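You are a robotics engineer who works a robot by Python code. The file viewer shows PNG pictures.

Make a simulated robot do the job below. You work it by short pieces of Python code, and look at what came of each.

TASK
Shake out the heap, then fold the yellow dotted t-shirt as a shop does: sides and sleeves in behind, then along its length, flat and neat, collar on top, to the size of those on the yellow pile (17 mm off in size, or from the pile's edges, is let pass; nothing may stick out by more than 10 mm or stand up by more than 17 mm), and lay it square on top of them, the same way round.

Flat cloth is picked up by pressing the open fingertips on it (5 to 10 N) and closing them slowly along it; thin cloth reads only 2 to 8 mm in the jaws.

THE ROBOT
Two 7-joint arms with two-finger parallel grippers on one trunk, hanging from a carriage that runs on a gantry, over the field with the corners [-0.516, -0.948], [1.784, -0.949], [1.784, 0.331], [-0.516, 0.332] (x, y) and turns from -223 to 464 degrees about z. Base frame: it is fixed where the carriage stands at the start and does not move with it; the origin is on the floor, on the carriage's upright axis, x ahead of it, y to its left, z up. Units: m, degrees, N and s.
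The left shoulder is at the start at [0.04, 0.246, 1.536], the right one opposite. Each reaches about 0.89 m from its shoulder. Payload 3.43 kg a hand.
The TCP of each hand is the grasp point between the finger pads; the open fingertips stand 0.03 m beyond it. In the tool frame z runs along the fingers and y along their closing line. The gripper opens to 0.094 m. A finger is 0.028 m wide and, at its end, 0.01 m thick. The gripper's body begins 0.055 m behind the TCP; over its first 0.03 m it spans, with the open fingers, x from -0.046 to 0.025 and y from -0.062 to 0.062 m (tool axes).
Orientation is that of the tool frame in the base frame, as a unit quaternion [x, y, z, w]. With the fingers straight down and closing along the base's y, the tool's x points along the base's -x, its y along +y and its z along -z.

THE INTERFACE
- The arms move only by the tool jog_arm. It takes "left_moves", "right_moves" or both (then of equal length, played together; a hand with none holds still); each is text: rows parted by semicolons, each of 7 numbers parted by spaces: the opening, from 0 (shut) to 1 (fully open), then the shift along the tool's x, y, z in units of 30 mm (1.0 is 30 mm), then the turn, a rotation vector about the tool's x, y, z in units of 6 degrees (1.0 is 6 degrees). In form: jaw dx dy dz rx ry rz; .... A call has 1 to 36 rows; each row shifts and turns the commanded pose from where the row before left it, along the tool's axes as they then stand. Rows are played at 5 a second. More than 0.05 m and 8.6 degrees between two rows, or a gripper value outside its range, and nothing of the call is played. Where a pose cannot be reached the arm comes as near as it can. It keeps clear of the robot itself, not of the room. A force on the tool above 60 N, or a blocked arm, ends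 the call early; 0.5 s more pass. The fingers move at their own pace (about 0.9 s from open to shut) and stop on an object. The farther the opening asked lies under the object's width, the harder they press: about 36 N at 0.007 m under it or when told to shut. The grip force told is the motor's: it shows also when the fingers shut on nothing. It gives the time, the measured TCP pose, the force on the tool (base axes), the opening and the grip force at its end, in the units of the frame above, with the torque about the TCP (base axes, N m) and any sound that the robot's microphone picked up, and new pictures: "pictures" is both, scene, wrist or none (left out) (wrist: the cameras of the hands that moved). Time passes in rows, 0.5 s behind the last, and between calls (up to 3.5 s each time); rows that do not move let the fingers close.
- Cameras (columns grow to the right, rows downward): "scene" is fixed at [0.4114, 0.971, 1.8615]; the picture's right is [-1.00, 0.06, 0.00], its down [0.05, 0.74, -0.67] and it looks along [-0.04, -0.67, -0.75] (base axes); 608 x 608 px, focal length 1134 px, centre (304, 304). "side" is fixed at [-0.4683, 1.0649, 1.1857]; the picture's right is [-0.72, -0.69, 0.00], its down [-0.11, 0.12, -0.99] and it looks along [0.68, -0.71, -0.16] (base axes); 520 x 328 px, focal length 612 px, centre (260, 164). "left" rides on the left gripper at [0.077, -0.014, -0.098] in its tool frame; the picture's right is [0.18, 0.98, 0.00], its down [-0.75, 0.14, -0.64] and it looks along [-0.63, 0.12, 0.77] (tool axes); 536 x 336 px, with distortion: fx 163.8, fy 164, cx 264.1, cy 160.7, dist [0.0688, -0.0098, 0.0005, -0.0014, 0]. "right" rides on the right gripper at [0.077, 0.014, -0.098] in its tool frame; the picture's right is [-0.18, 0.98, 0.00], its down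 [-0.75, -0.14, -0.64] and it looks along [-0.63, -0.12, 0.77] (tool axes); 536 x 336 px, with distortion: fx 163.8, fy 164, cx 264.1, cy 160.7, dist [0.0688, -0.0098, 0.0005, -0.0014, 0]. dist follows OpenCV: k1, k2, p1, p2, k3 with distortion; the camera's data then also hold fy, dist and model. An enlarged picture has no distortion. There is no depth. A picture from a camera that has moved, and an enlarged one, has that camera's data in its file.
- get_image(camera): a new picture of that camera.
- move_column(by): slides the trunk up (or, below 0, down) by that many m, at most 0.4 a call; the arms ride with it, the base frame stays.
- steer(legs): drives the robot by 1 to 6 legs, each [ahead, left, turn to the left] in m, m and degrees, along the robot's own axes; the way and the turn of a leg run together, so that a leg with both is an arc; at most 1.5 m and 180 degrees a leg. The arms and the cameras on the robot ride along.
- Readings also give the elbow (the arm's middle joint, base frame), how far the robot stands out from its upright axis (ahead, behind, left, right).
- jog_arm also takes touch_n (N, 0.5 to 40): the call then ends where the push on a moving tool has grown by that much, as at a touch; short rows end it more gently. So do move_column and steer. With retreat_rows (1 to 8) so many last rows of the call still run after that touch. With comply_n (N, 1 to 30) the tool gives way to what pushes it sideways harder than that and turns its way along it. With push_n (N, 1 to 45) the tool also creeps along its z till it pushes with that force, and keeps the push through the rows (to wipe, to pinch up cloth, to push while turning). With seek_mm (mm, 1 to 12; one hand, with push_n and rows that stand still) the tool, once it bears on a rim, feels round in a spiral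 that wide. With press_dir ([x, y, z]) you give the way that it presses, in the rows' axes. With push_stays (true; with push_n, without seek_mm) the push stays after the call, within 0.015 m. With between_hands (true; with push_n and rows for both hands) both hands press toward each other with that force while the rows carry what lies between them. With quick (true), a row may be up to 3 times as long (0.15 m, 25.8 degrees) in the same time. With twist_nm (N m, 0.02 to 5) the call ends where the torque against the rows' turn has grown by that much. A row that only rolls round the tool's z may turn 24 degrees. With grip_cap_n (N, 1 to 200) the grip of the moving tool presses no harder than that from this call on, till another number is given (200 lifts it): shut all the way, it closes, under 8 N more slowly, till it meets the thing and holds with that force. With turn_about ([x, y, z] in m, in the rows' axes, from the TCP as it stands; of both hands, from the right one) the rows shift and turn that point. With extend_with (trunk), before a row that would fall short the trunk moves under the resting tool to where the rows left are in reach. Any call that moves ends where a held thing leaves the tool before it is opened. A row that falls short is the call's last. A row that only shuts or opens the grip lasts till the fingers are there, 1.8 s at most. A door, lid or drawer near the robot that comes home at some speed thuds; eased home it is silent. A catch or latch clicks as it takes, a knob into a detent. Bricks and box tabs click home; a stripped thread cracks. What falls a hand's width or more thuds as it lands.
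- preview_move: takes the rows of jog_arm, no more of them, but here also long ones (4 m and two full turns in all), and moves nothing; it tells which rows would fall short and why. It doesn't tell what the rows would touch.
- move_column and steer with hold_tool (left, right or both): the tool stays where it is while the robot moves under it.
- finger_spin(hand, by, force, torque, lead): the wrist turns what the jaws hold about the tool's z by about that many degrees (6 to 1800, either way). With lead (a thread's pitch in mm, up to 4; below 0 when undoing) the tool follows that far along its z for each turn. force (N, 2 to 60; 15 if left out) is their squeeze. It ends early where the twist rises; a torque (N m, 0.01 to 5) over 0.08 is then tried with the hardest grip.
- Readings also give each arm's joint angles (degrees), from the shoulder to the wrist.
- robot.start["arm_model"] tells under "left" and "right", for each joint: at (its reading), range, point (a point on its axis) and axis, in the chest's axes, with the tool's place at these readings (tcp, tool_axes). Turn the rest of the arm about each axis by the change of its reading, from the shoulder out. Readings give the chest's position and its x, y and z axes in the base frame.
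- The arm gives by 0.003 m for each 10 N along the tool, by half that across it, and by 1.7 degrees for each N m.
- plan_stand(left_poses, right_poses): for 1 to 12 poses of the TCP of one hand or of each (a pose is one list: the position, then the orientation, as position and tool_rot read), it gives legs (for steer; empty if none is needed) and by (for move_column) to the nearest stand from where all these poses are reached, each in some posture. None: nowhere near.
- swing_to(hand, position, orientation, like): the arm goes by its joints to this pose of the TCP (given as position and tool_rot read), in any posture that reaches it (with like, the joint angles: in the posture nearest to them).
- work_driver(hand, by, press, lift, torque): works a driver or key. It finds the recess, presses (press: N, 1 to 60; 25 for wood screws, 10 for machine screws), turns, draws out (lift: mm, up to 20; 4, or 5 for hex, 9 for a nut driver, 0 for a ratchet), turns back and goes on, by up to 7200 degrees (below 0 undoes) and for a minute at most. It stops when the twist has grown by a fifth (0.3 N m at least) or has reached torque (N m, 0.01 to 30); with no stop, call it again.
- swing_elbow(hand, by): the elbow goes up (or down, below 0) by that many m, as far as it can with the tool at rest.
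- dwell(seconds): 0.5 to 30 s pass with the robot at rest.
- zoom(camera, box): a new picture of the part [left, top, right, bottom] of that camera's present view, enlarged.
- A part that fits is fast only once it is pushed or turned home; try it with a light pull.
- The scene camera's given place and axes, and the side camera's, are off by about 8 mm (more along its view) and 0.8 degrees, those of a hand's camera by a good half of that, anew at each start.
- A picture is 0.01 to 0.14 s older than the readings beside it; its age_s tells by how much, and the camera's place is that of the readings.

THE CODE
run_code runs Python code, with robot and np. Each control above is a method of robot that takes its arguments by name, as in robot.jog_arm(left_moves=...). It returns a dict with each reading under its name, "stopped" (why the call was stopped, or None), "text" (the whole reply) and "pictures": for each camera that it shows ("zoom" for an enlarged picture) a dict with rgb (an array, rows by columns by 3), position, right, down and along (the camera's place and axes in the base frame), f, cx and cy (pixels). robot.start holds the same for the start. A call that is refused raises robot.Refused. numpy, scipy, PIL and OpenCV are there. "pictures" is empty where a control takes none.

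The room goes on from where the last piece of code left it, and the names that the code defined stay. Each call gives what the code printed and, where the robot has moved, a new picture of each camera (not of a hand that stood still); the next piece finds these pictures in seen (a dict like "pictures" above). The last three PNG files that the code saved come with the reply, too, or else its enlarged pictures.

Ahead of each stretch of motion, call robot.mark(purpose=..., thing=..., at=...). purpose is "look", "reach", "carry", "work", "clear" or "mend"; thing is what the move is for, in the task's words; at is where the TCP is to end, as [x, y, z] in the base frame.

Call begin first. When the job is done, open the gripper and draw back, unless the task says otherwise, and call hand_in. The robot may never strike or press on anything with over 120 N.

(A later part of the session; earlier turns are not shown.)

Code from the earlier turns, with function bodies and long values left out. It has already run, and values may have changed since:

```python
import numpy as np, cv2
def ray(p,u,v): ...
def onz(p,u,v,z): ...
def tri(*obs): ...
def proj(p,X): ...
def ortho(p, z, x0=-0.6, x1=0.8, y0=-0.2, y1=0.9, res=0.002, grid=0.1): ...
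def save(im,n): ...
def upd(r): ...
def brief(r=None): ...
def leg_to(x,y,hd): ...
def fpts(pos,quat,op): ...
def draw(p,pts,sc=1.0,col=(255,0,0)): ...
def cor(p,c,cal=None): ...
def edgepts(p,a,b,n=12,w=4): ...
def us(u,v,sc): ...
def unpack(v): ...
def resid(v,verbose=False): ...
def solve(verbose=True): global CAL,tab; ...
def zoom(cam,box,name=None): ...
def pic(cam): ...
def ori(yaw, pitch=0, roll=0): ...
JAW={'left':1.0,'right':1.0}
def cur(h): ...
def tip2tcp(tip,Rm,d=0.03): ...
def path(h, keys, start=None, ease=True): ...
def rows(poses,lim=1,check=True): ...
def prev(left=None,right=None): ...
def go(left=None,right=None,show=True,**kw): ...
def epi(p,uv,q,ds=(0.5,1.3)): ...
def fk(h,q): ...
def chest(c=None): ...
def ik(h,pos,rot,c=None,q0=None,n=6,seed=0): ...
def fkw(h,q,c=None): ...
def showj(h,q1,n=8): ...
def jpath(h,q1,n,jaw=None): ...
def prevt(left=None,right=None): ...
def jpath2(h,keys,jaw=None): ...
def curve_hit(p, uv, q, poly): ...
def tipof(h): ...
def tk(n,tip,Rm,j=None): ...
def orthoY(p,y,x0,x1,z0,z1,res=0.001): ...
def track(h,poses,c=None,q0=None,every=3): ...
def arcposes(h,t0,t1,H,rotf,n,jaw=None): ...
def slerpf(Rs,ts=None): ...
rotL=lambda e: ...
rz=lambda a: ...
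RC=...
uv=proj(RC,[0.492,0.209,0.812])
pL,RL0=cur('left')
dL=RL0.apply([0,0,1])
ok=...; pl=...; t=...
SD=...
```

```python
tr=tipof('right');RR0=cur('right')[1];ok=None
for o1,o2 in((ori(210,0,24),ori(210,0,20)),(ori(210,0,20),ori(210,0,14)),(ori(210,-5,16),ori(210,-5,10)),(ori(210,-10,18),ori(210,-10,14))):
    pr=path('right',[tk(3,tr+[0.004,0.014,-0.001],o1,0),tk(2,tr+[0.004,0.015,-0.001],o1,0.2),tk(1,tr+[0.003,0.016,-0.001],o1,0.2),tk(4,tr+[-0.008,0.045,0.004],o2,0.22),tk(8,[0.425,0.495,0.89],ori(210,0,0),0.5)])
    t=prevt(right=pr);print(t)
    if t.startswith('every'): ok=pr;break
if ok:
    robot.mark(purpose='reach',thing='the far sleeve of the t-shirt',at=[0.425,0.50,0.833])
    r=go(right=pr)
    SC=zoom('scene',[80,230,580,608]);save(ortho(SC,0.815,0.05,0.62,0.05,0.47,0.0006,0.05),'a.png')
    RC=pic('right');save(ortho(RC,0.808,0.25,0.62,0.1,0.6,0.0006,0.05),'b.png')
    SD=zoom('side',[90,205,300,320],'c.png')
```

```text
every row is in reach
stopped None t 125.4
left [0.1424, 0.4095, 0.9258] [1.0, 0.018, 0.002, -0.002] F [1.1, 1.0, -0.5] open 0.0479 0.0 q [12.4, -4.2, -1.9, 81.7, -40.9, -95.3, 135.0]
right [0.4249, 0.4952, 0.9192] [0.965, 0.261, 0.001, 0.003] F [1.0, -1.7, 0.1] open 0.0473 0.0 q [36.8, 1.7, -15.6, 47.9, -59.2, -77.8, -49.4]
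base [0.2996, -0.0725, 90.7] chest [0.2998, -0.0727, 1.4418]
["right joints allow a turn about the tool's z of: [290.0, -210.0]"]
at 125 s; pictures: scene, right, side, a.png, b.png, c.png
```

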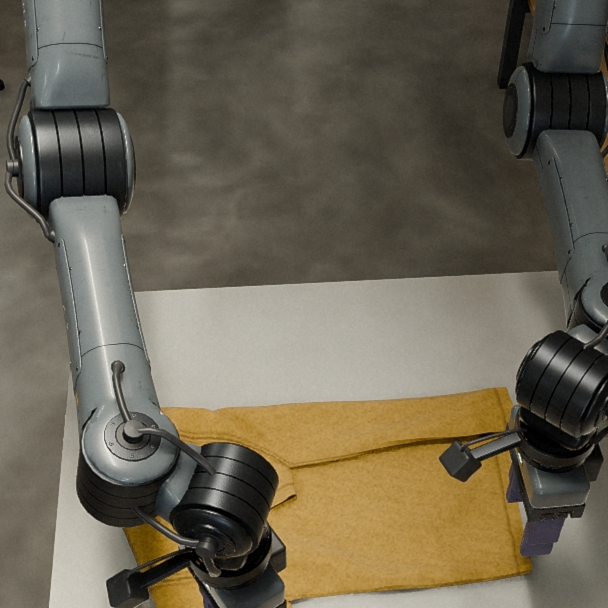

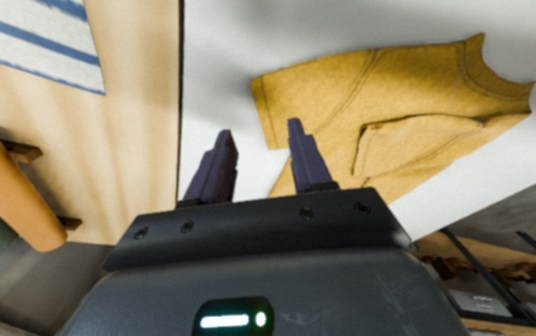

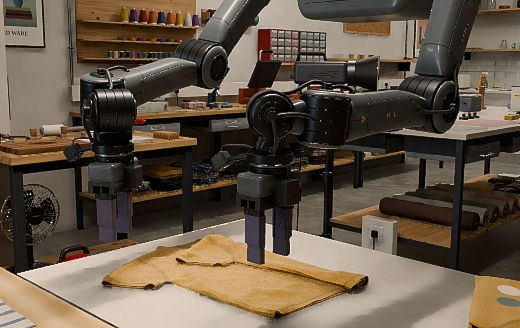

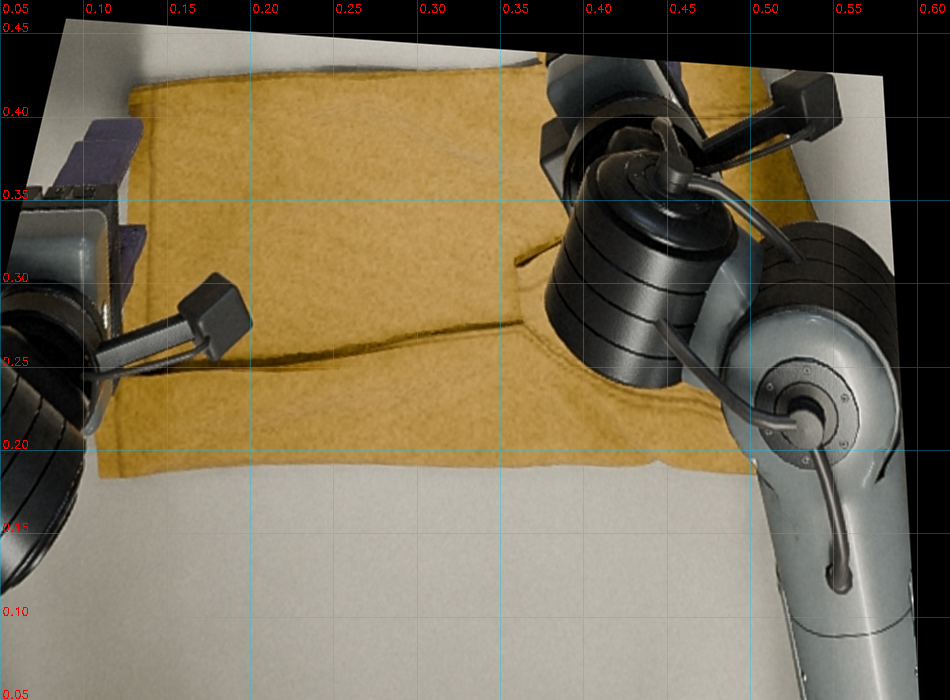

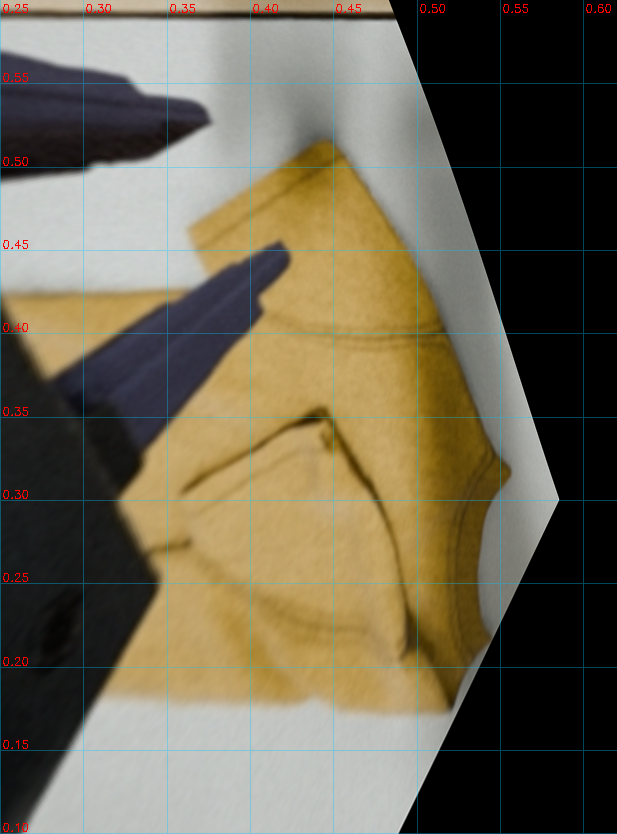

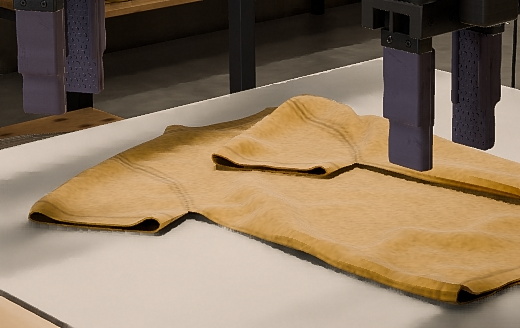

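```python
ZL=zoom('left',[200,0,440,170]);save(ortho(ZL,0.807,0.08,0.28,0.15,0.46,0.0004,0.02),'a.png')
ZR=zoom('right',[220,20,400,185]);save(ortho(ZR,0.807,0.33,0.55,0.32,0.55,0.0004,0.02),'b.png')
ZH=zoom('side',[255,260,380,325],'c.png')
```

```text
at 125 s; pictures: a.png, b.png, c.png
```

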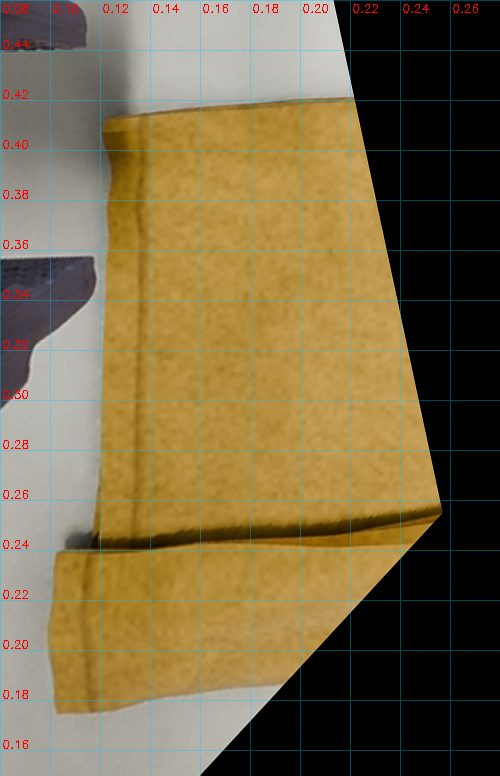

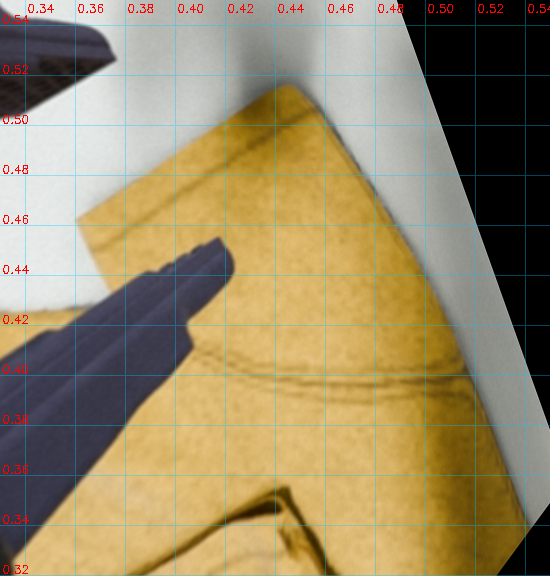

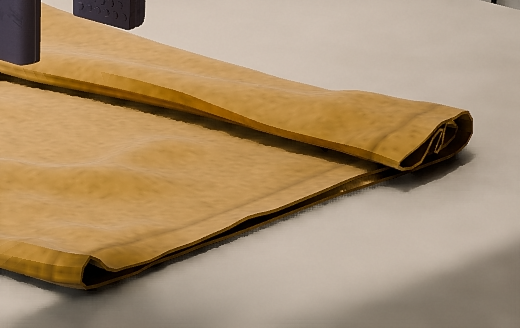

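```python
RLg=ori(182,0,2.5);RRg=ori(213,0,2.5);nR=np.array([-0.545,0.839,0]);nL=np.array([-0.035,0.999,0])
cL=np.array([0.140,0.410,0.807]);cR_=np.array([0.4318,0.500,0.807])
pl=path('left',[tk(4,cL+[0,0,0.025],RLg,0.38),tk(3,cL,RLg,0.38)]);pr=path('right',[tk(4,cR_+[0,0,0.025],RRg,0.40),tk(3,cR_,RRg,0.40)])
t=prevt(pl,pr);print(t)
if t.startswith('every'):
    robot.mark(purpose='reach',thing='the far hem corner and far sleeve of the t-shirt',at=[float(v) for v in pr[-1][0]])
    r=go(pl,pr)
    ZL=zoom('left',[190,60,340,170],'a.png');ZR=zoom('right',[190,60,340,170],'b.png');ZH=zoom('side',[80,250,330,328],'c.png')
```

```text
every row is in reach
stopped None t 127.2
left [0.1395, 0.4114, 0.8364] [1.0, 0.017, -0.001, 0.023] F [-0.6, 1.2, 0.3] open 0.0357 0.0 q [17.3, 1.7, -11.8, 62.2, -32.5, -79.9, 134.0]
right [0.4309, 0.5009, 0.8365] [0.959, 0.283, 0.005, 0.019] F [-0.3, 1.0, 2.7] open 0.0374 0.0 q [45.8, -2.0, -26.5, 18.0, -34.2, -58.8, -72.3]
base [0.2996, -0.0725, 90.7] chest [0.2998, -0.0727, 1.4419]
["left joints allow a turn about the tool's z of: [360.0, -100.0]", "right joints allow a turn about the tool's z of: [320.0, -100.0]"]
at 127 s; pictures: scene, right, left, side, a.png, b.png, c.png
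```

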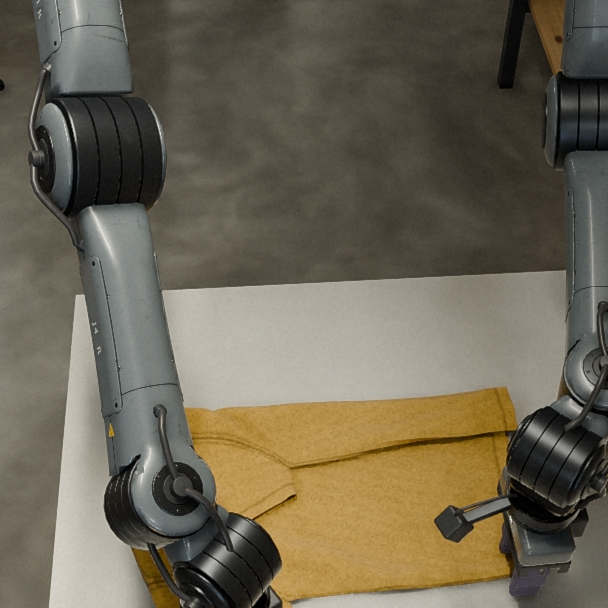

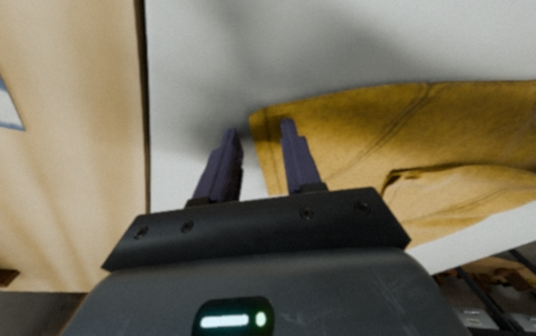

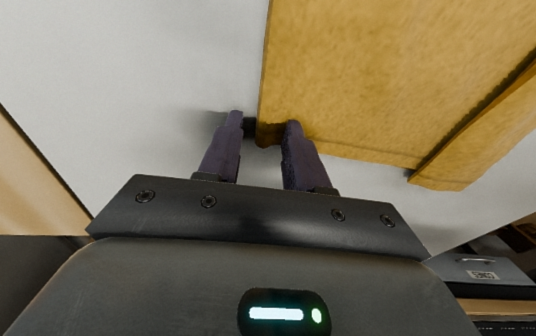

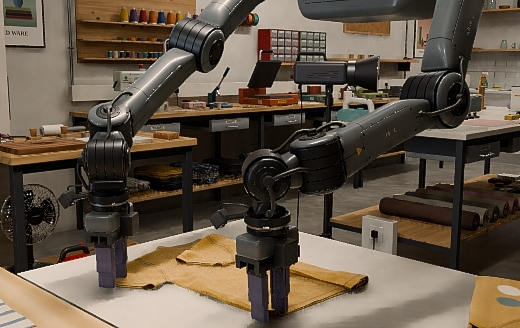

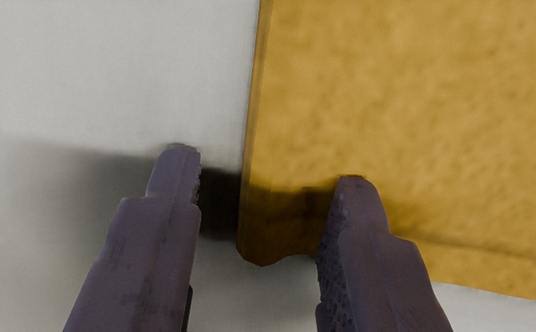

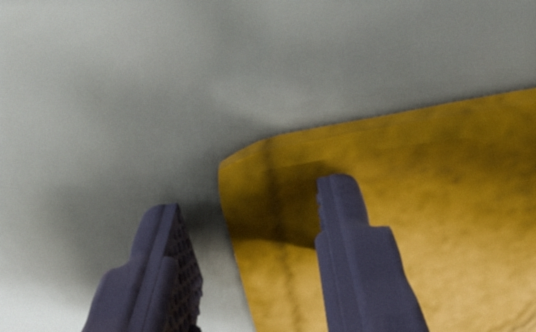

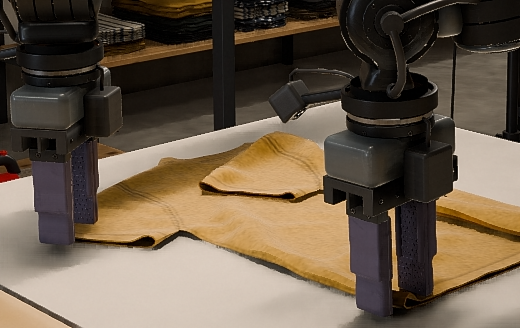

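```python
def pinch(h,shift,nw=4,nc=6):
    p,Rm=cur(h);j0=JAW[h];out=[(p,Rm,j0)]*(nw+1)
    js=list(np.linspace(j0,0.12,nc)[1:])+[0,0,0,0];fr=[0]+[min(1,(j0-j)/(j0-0.035)) for j in js[:-1]]
    return out+[(p+np.array(shift)*f_,Rm,float(j)) for j,f_ in zip(js,fr)]
pl=pinch('left',-nL*0.016);pr=pinch('right',-nR*0.017)
r=go(pl,pr,push_n=6)
ZL=zoom('left',[190,60,340,170],'a.png');ZR=zoom('right',[190,60,340,170],'b.png');ZH=zoom('side',[80,250,330,328],'c.png')
```

```text
stopped None t 130.3
left [0.1404, 0.3987, 0.8334] [1.0, 0.018, -0.003, 0.023] F [0.9, 2.1, 6.9] open 0.0032 11.5 q [14.9, 1.9, -12.1, 65.0, -32.1, -80.4, 134.2]
right [0.4393, 0.4892, 0.8315] [0.959, 0.284, 0.005, 0.019] F [-2.0, 2.6, 7.0] open 0.0028 14.0 q [42.2, 0.8, -28.1, 24.8, -39.5, -59.6, -66.5]
base [0.2996, -0.0725, 90.7] chest [0.2997, -0.072, 1.4419]
["left joints allow a turn about the tool's z of: [360.0, -100.0]", "right joints allow a turn about the tool's z of: [330.0, -110.0]"]
at 130 s; pictures: scene, right, left, side, a.png, b.png, c.png
```

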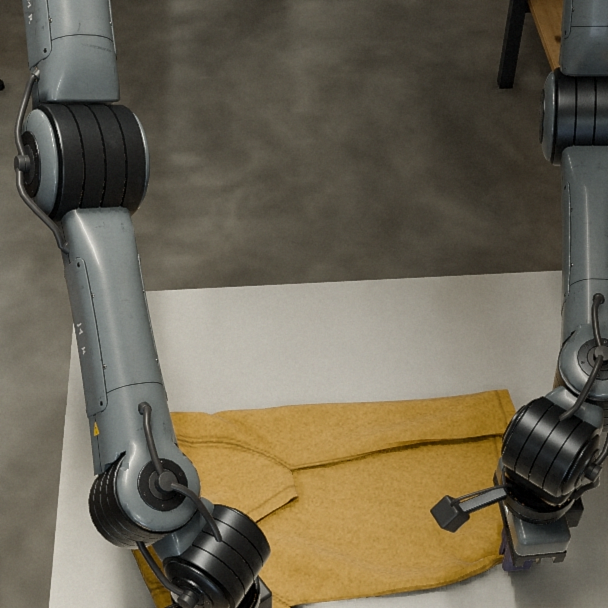

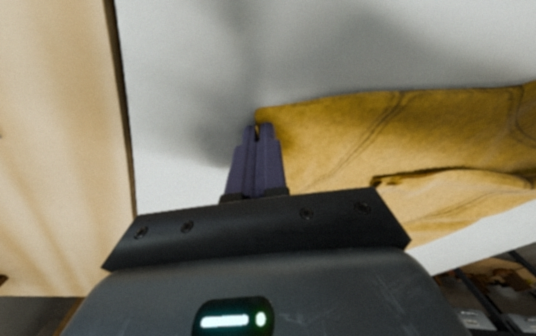

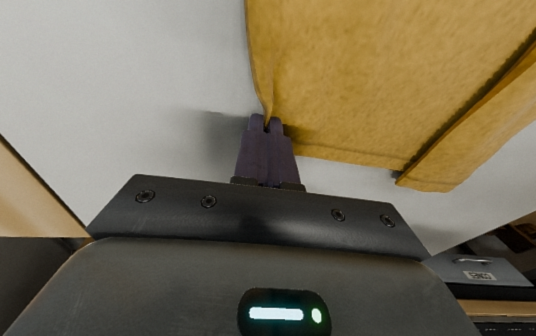

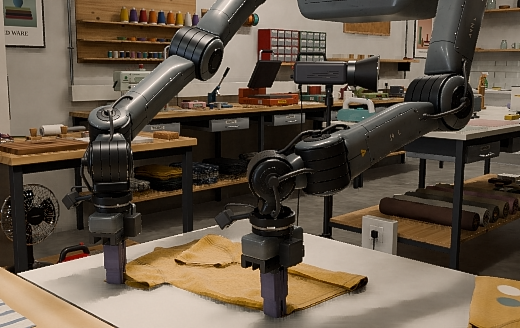

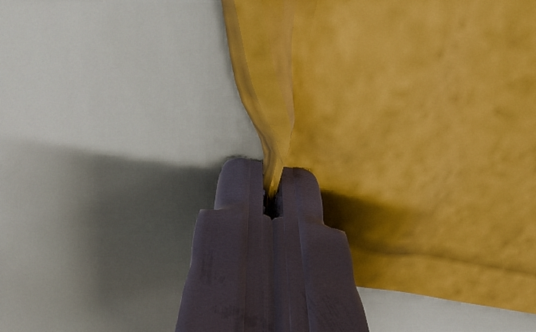

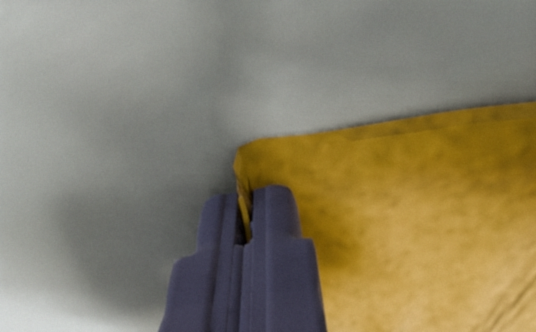

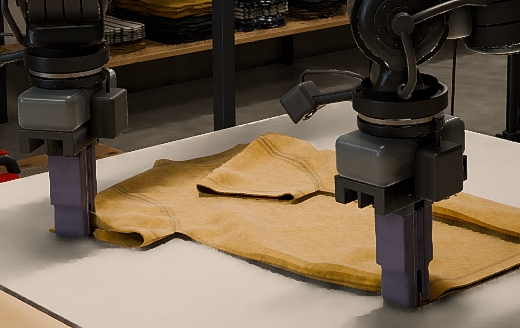

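```python
def silh(p,z0,xs,y_from,y_to,step=0.0005):
    # first yellow along y, on the plane z0
    out=[]
    for x in xs:
        ys=np.arange(y_from,y_to,step*np.sign(y_to-y_from));uv=proj(p,np.stack([np.full_like(ys,x),ys,np.full_like(ys,z0)],-1)).astype(np.float32)
        c=cv2.remap(np.ascontiguousarray(p['rgb']),uv[None,:,0],uv[None,:,1],cv2.INTER_LINEAR)[0].astype(float)
        m=(c[:,0]-c[:,2])/(c[:,0]+8)>0.35;out.append(round(float(ys[m.argmax()]),4) if m.any() else None)
    return out
SC=zoom('scene',[80,300,580,608]);xs=[0.12,0.15,0.2,0.25,0.3,0.35,0.4,0.45,0.49]
print(silh(SC,0.813,xs,0.14,0.3))
tl,tr=tipof('left'),tipof('right');print(tl,tr)
pl=path('left',[tk(4,[0.139,0.387,0.826],ori(182,0,-6)),tk(5,[0.138,0.366,0.838],ori(181,0,-22)),tk(5,[0.138,0.348,0.830],ori(180,0,-36)),tk(5,[0.138,0.338,0.822],ori(180,0,-42))])
pr=path('right',[tk(4,[0.441,0.445,0.865],ori(203,-4,-4)),tk(5,[0.442,0.375,0.902],ori(183,-8,-15)),tk(5,[0.443,0.31,0.868],ori(163,-4,-27)),tk(5,[0.443,0.262,0.835],ori(150,0,-35))])
t=prevt(pl,pr);print(t);_=rows(pl),rows(pr)
if t.startswith('every'):
    robot.mark(purpose='work',thing='fold the far side and sleeve of the t-shirt in behind',at=[float(v) for v in pr[-1][0]])
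    r=go(pl,pr)
    SC=zoom('scene',[80,300,580,608]);save(ortho(SC,0.813,0.05,0.62,0.1,0.47,0.0006,0.05),'a.png')
    print(silh(SC,0.813,xs,0.14,0.3));print(silh(SC,0.805,xs,0.42,0.3))
    SD=zoom('side',[130,205,390,328],'c.png')
```

```text
[0.1855, 0.189, 0.1925, 0.193, 0.192, 0.1915, 0.194, 0.197, 0.191]
[0.14024497 0.39731795 0.80343225] [0.43991102 0.48819267 0.80152314]
every row is in reach
stopped None t 134.7
left [0.1373, 0.3147, 0.8411] [0.934, 0.002, 0.002, -0.357] F [1.8, 1.1, -1.8] open 0.0032 11.0 q [1.8, 32.4, -63.3, 93.8, 31.9, -43.1, 132.2]
right [0.4345, 0.2452, 0.8569] [0.922, -0.247, 0.079, -0.288] F [2.1, 0.5, 0.6] open 0.0028 14.3 q [34.2, 32.0, -104.3, 100.8, 5.1, -85.6, 33.6]
base [0.2996, -0.0725, 90.7] chest [0.2998, -0.0727, 1.442]
["left joints allow a turn about the tool's z of: [360.0, -90.0]", "right joints allow a turn about the tool's z of: [260.0, -320.0]"]
[None, 0.189, 0.175, 0.1935, 0.192, 0.1905, 0.1605, 0.2485, 0.1915]
[0.3625, 0.3675, 0.369, 0.3695, 0.3675, 0.3655, 0.366, 0.3715, 0.3735]
at 135 s; pictures: scene, right, left, side, a.png, c.png
```

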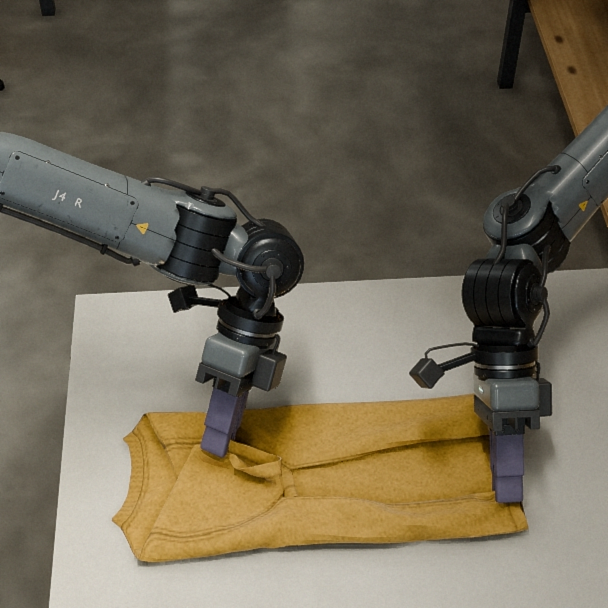

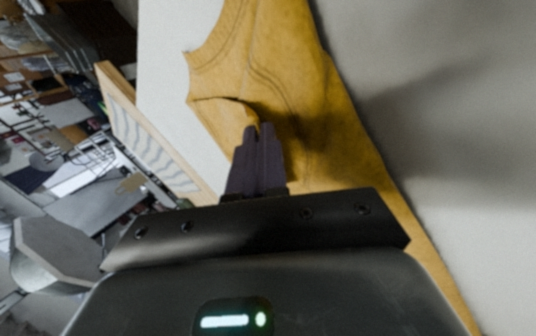

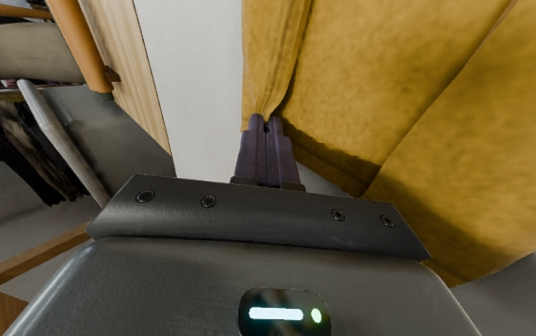

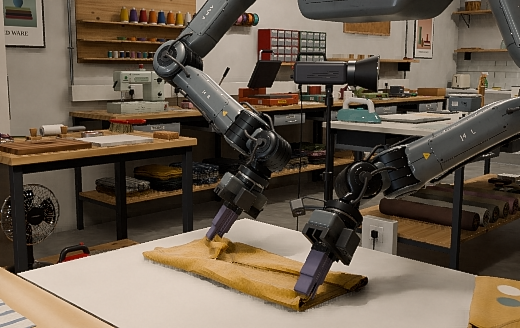

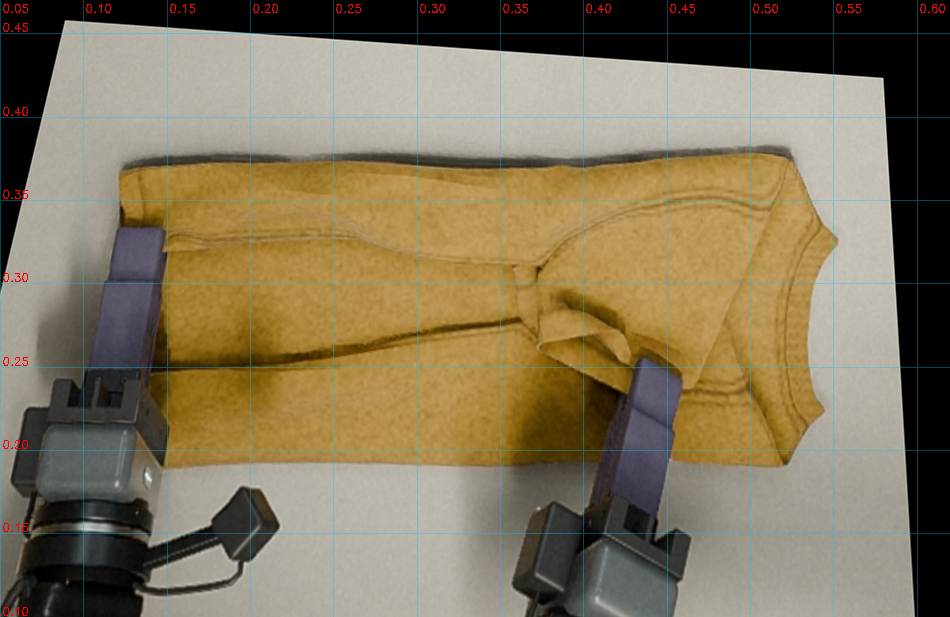

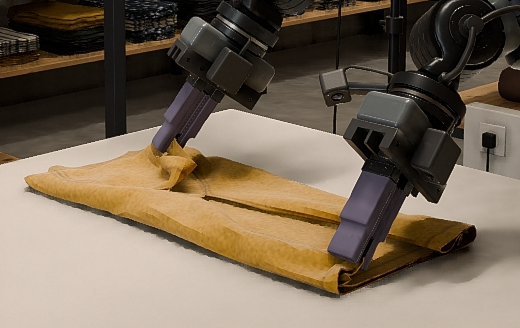

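```python
ZA=zoom('scene',[180,400,320,540],'a.png');ZB=zoom('side',[185,220,265,275],'b.png');ZH=zoom('side',[280,265,375,325],'c.png')
```

```text
at 135 s; pictures: a.png, b.png, c.png
```

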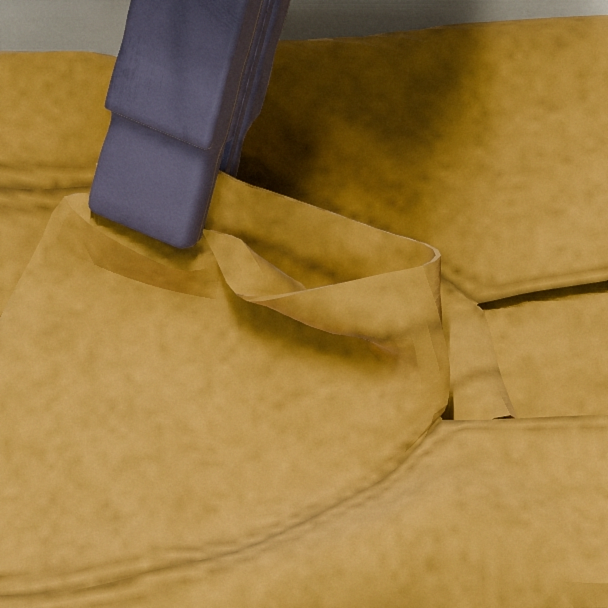

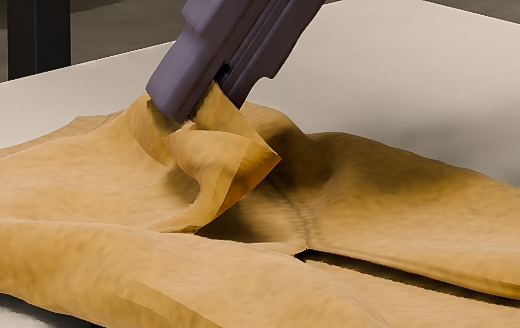

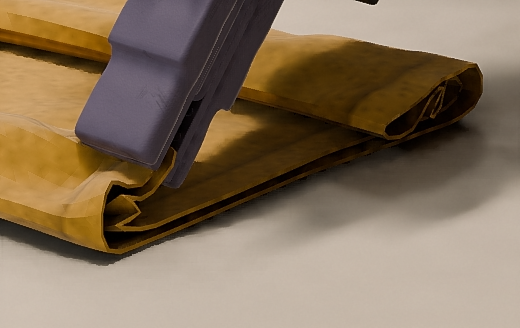

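```python
tl,tr=tipof('left'),tipof('right');RL0=cur('left')[1];RR0=cur('right')[1];w=np.array([-0.45,-0.89,0])
pl=path('left',[tk(2,tl+[0,0,0.004],RL0,0.17),tk(1,tl+[0,-0.001,0.004],RL0,0.17),tk(4,tl+[0,-0.026,0.006],RL0,0.17),tk(8,[0.16,0.25,0.93],ori(200,0,-20),0.3)])
pr=path('right',[tk(2,tr+[0,0,0.002],RR0,0.2),tk(1,tr+0.001*w+[0,0,0.002],RR0,0.2),tk(4,tr+0.03*w+[0,0,0.004],RR0,0.2),tk(8,[0.47,0.17,0.95],ori(160,0,-15),0.3)])
t=prevt(pl,pr);print(t);_=rows(pl),rows(pr)
if t.startswith('every'):
    robot.mark(purpose='clear',thing='the far side flap of the t-shirt',at=[float(v) for v in pr[-1][0]])
    r=go(pl,pr)
    SC=zoom('scene',[80,300,580,608]);save(ortho(SC,0.813,0.05,0.62,0.1,0.47,0.0006,0.05),'a.png')
    print(silh(SC,0.813,xs,0.14,0.3));print(silh(SC,0.805,xs,0.42,0.3))
    SD=zoom('side',[130,205,390,328],'c.png');ZA=zoom('scene',[100,380,320,600],'b.png')
```

```text
every row is in reach
stopped None t 138.5
left [0.1633, 0.2389, 0.9578] [0.97, 0.168, -0.028, -0.173] F [-0.8, 1.1, -0.5] open 0.0283 0.1 q [15.7, 34.5, -80.8, 118.9, 64.0, -90.9, 126.2]
right [0.4678, 0.1618, 0.9787] [0.976, -0.171, 0.022, -0.13] F [-1.1, 1.3, 1.1] open 0.0276 0.2 q [-10.4, 45.2, -54.5, 134.6, 13.3, -89.1, -17.5]
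base [0.2996, -0.0725, 90.7] chest [0.2998, -0.0728, 1.4411]
["left joints allow a turn about the tool's z of: [360.0, -50.0]", "right joints allow a turn about the tool's z of: [210.0, -180.0]"]
[0.184, 0.188, 0.1925, 0.1935, 0.192, 0.1915, 0.194, 0.1965, 0.1915]
[0.3645, 0.3695, 0.3695, 0.37, 0.368, 0.3665, 0.3665, 0.372, 0.374]
at 139 s; pictures: scene, right, left, side, a.png, c.png, b.png
```

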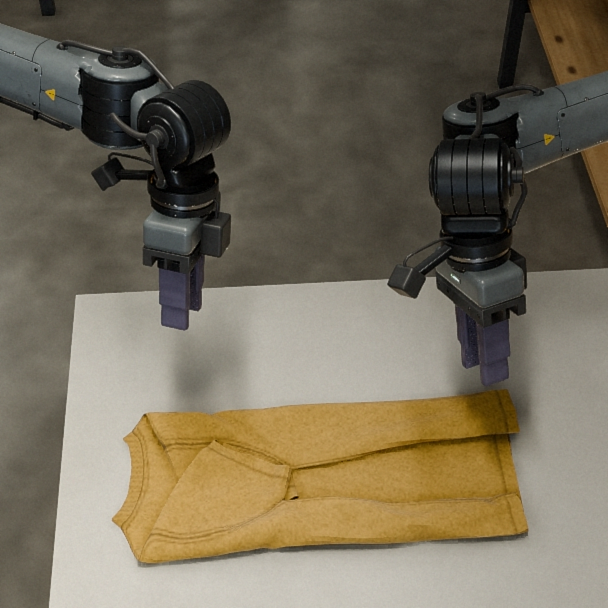

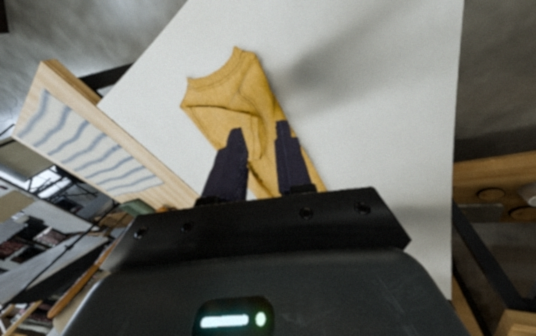

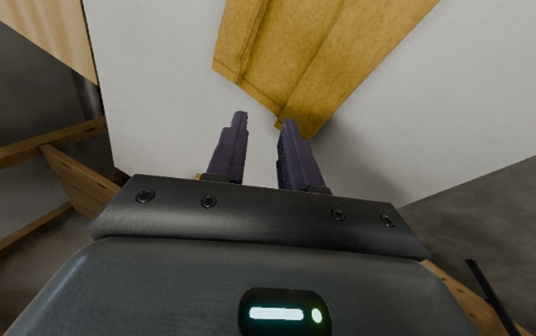

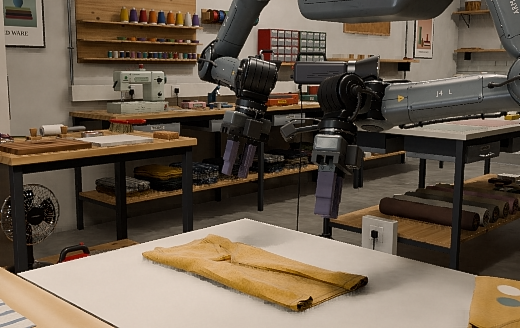

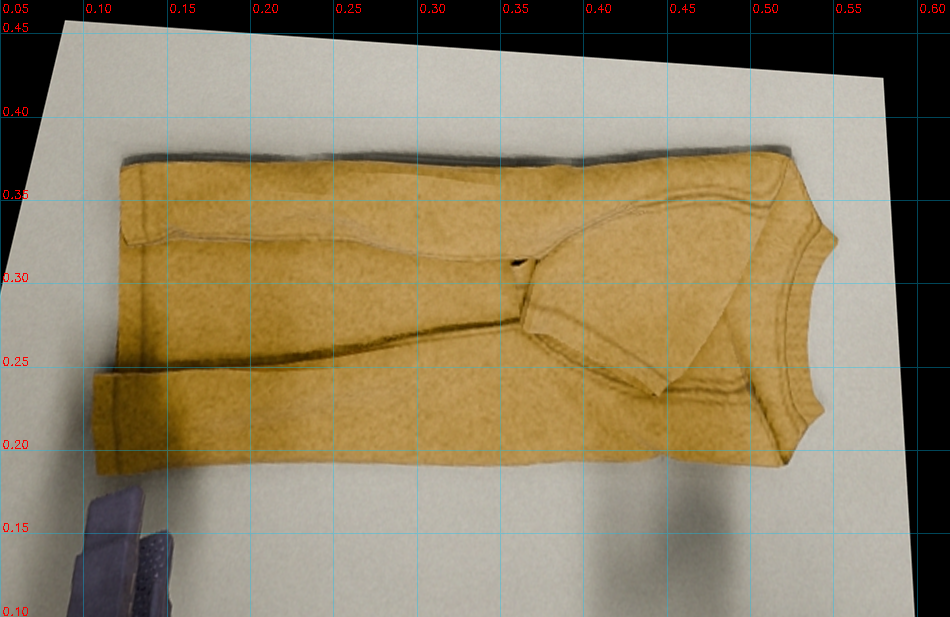

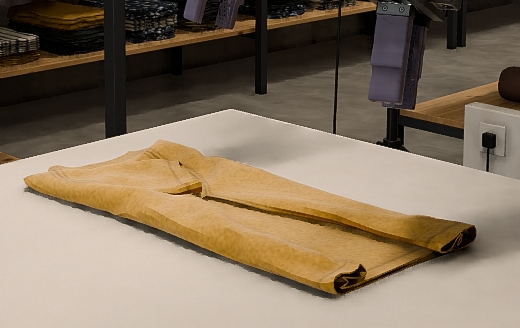

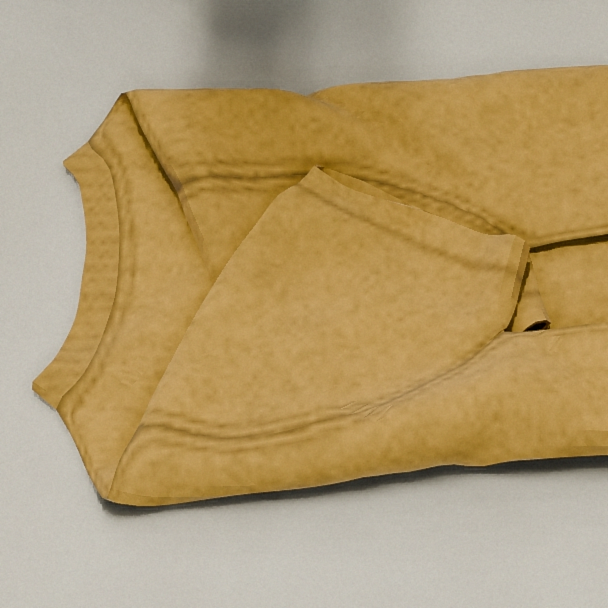

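```python
def ony(p,u,v,y):
    o,d=ray(p,u,v);return np.round(o+d*(y-o[1])/d[1],4)
print('hump',ony(SD,160,141,0.21),ony(SD,160,141,0.225),'near hem',ony(SD,472,226,0.195),'far hem',ony(SD,362,264,0.335),'near mid',ony(SD,260,171,0.205))
def gray(p): return p['rgb'].astype(np.float32)@np.array([.5,.5,0],np.float32)
def sweep(ps,x0,x1,y0,y1,z0,z1,res=0.001,dz=0.001,win=13):
    xs=np.arange(x0,x1,res);ys=np.arange(y1,y0,-res);X,Y=np.meshgrid(xs,ys);zs=np.arange(z0,z1,dz);Gs=[np.log(gray(p)+8) for p in ps];C=[]
    for z in zs:
        I=[]
        for p,g in zip(ps,Gs):
            uv=proj(p,np.stack([X,Y,np.full_like(X,z)],-1)).astype(np.float32);a=cv2.remap(g,uv[...,0],uv[...,1],cv2.INTER_LINEAR)
            I.append(cv2.GaussianBlur(a,(0,0),0.9)-cv2.GaussianBlur(a,(0,0),3.5))
        b=lambda a:cv2.GaussianBlur(a,(0,0),win/2.5);c=0;n=0
        for i in range(len(I)):
            for j in range(i): c=c+b(I[i]*I[j])/np.sqrt(b(I[i]**2)*b(I[j]**2)+1e-12);n+=1
        C.append(c/n)
    C=np.array(C);return xs,ys,zs[C.argmax(0)],C.max(0)
def showh(xs,ys,Z,Cf,z0,z1,name,sc=3,th=0.35,stepm=0.02):
    im=cv2.applyColorMap(np.clip((Z-z0)/(z1-z0)*255,0,255).astype(np.uint8),cv2.COLORMAP_TURBO)[...,::-1].copy();im[Cf<th]=40
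    im=cv2.resize(im,None,fx=sc,fy=sc,interpolation=cv2.INTER_NEAREST);k=int(round(stepm/(xs[1]-xs[0])))
    for i in range(k//2,len(ys),k):
        for j in range(k//2,len(xs),k):
            if Cf[i,j]>=th: cv2.putText(im,f'{(Z[i,j]-z0)*1000:.0f}',(j*sc-8,i*sc+4),0,0.4,(255,255,255),1)
    for j in range(0,len(xs),k*2): cv2.putText(im,f'{xs[j]:.2f}',(j*sc,10),0,0.35,(255,255,0),1)
    for i in range(k*2,len(ys),k*2): cv2.putText(im,f'{ys[i]:.2f}',(0,i*sc),0,0.35,(255,255,0),1)
    save(im,name)
ZR=zoom('right',[170,35,320,180],'b.png')
xs_,ys_,Z,Cf=sweep([ZA,ZR],0.36,0.56,0.17,0.39,0.798,0.85);showh(xs_,ys_,Z,Cf,0.80,0.85,'a.png')
ZL=zoom('left',[200,0,440,150]);ZB=zoom('scene',[320,370,540,570])
xs_,ys_,Z,Cf=sweep([ZB,ZL],0.09,0.30,0.17,0.39,0.798,0.85);showh(xs_,ys_,Z,Cf,0.80,0.85,'c.png')
```

```text
hump [0.5024 0.21   0.8207] [0.4854 0.225  0.827 ] near hem [0.1081 0.195  0.8193] far hem [0.1181 0.335  0.8204] near mid [0.3563 0.205  0.8175]
at 139 s; pictures: b.png, a.png, c.png
```

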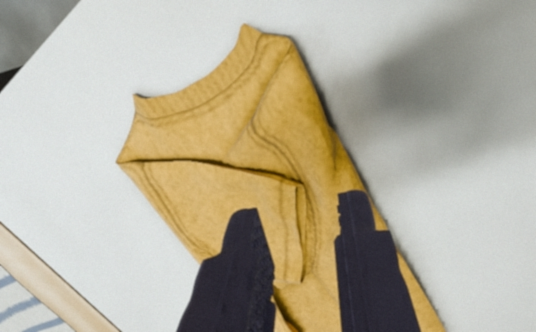

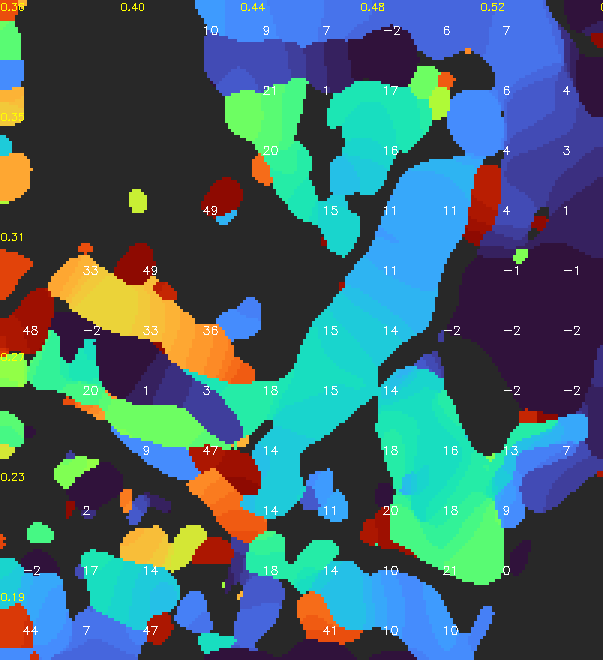

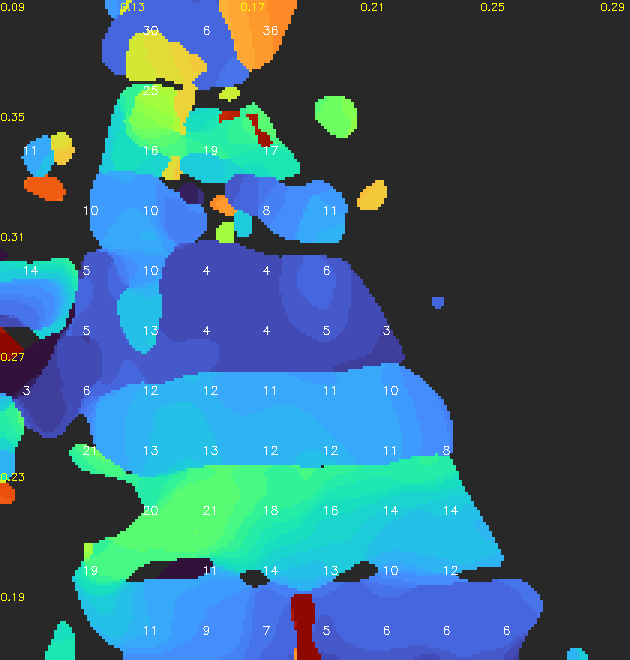

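```python
def ikb(h,tip,Rm,c,q0s):
    res=[ik(h,tip2tcp(tip,Rm),Rm,c,q0=q,n=1) for q in q0s];res.sort(key=lambda o:(o['ep']+o['er']>1,-o['margin']));o=res[0]
    return f"{o['q'].astype(int).tolist()} e{o['ep']},{o['er']} m{o['margin']} el{o['elbow']}"
qs=[[10,20,-30,90,0,-70,-80],[30,30,-70,90,-40,-30,0],[0,20,0,90,20,-70,-90],[30,20,-80,80,30,-60,80],[10,10,-20,70,-20,-70,80]]
for c in([0.58,0.28,1.44,180],[0.52,0.28,1.50,180],[0.48,0.28,1.54,180]):
    print(c)
    for tip,ro in(([0.52,0.207,0.803],5),([0.33,0.207,0.945],-15),([0.154,0.207,0.838],-35),([0.14,0.207,0.805],-25)):
        print('  L',ikb('left',tip,ori(90,10,ro),c,qs))
```

```text
[0.58, 0.28, 1.44, 180]
  L [-27, 34, -63, 112, 21, -57, -43] e0.0,0.0 m32.2 el[ 0.66 -0.13  1.17]
  L [71, 30, -111, 115, -61, -11, 79] e0.0,0.0 m23.0 el[ 0.25 -0.11  1.33]
  L [40, -9, 9, 18, -46, -94, -44] e0.0,0.0 m14.0 el[0.3  0.08 1.2 ]
  L [37, -7, -1, 23, -49, -82, -39] e0.0,0.0 m16.2 el[0.31 0.07 1.19]
[0.52, 0.28, 1.5, 180]
  L [-16, 34, -84, 98, 25, -49, -27] e0.0,0.0 m46.1 el[ 0.56 -0.13  1.21]
  L [55, 31, -107, 112, -60, -24, 73] e0.0,0.0 m23.9 el[ 0.23 -0.11  1.32]
  L [32, -8, 3, 21, -47, -87, -43] e0.0,0.0 m15.0 el[0.28 0.08 1.23]
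  L [29, -5, -8, 26, -47, -73, -40] e0.0,0.0 m17.5 el[0.29 0.07 1.22]
[0.48, 0.28, 1.54, 180]
  L [-15, 30, -89, 87, 27, -43, -23] e0.0,0.0 m50.7 el[ 0.52 -0.11  1.24]
  L [43, 32, -102, 109, -59, -32, 65] e0.0,0.0 m25.4 el[ 0.24 -0.12  1.31]
  L [26, -8, -1, 23, -40, -82, -48] e0.0,0.0 m15.2 el[0.26 0.08 1.25]
  L [24, -6, -10, 26, -39, -69, -46] e0.0,0.0 m17.5 el[0.28 0.07 1.24]
at 139 s; pictures: none, as the robot has not moved
```

```python
L=leg_to(0.46,0.28,180);print(L)
robot.mark(purpose='reach',thing='the shoulders of the t-shirt, for the fold along its length',at=[0.525,0.358,0.833])
r=upd(robot.steer(legs=[L]));brief(r);print([l for l in r['text'].split('\n') if 'cut' in l or 'elbow' in l])
```

```text
[0.14816497061789222, -0.40307434779324497, 89.3]
stopped None t 142.6
left [0.1481, 0.1488, 0.9579] [0.573, 0.8, -0.141, -0.104] F [-1.6, 1.5, -0.1] open 0.0283 0.0 q [15.6, 34.5, -80.8, 118.8, 64.0, -90.8, 126.2]
right [0.2301, 0.4516, 0.9786] [0.816, 0.563, -0.076, -0.108] F [-0.1, 0.3, 1.5] open 0.0276 0.1 q [-10.2, 45.2, -54.7, 134.5, 13.1, -89.1, -17.3]
base [0.4646, 0.2808, 180.0] chest [0.4622, 0.2802, 1.4411]
['left_elbow: [0.336, -0.132, 1.157]', 'right_elbow: [0.452, 0.749, 1.185]', 'cut short: leg 1']
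at 143 s; pictures: scene, right, left, side
```

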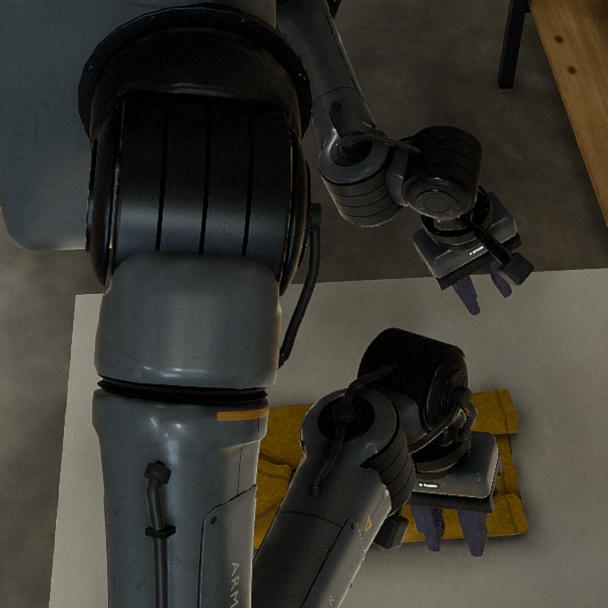

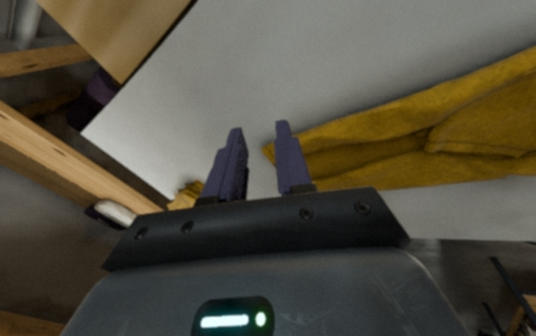

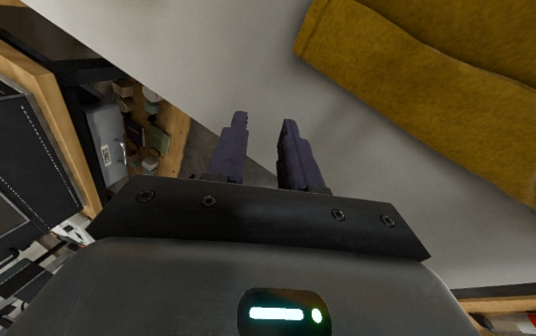

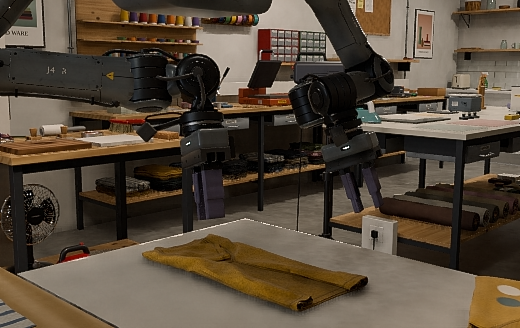

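```python
RLg=ori(90,4,5);RRg=ori(270,4,-5);cL=np.array([0.524,0.207,0.83]);cR_=np.array([0.524,0.358,0.83]);ok=None
for mL in([0.36,0.09,0.92],[0.33,0.12,0.92],[0.40,0.10,0.90]):
    pl=path('left',[tk(15,mL,ori(185,0,-5),0.45),tk(12,[0.50,0.18,0.875],ori(102,4,3),0.51),tk(4,cL,RLg,0.51)])
    pr=path('right',[tk(15,[0.38,0.42,0.92],ori(262,4,-10),0.45),tk(12,[0.505,0.37,0.875],ori(268,4,-6),0.51),tk(4,cR_,RRg,0.51)])
    t=prevt(pl,pr);print(t)
    if t.startswith('every'): ok=1;break
_=rows(pl),rows(pr)
if ok:
    r=go(pl,pr)
    ZL=zoom('left',[150,20,400,170]);save(ortho(ZL,0.808,0.46,0.59,0.16,0.28,0.0003,0.02),'a.png')
    ZR=zoom('right',[150,20,400,170]);save(ortho(ZR,0.808,0.46,0.59,0.29,0.41,0.0003,0.02),'b.png')
```

```text
every row is in reach
stopped None t 149.2
left [0.5267, 0.204, 0.8592] [0.707, -0.705, -0.055, 0.008] F [0.2, -0.2, -0.1] open 0.0469 0.0 q [-33.5, 29.2, -82.2, 108.5, 62.7, -51.2, -66.8]
right [0.5268, 0.3593, 0.8601] [0.709, 0.703, -0.055, -0.006] F [-0.8, 0.3, 1.7] open 0.0469 0.0 q [30.7, 14.5, -140.6, 112.8, -18.7, -81.0, 67.7]
base [0.4647, 0.2806, 179.9] chest [0.4625, 0.2797, 1.4412]
["left joints allow a turn about the tool's z of: [310.0, -260.0]", "right joints allow a turn about the tool's z of: [260.0, -300.0]"]
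at 149 s; pictures: scene, right, left, side, a.png, b.png
```

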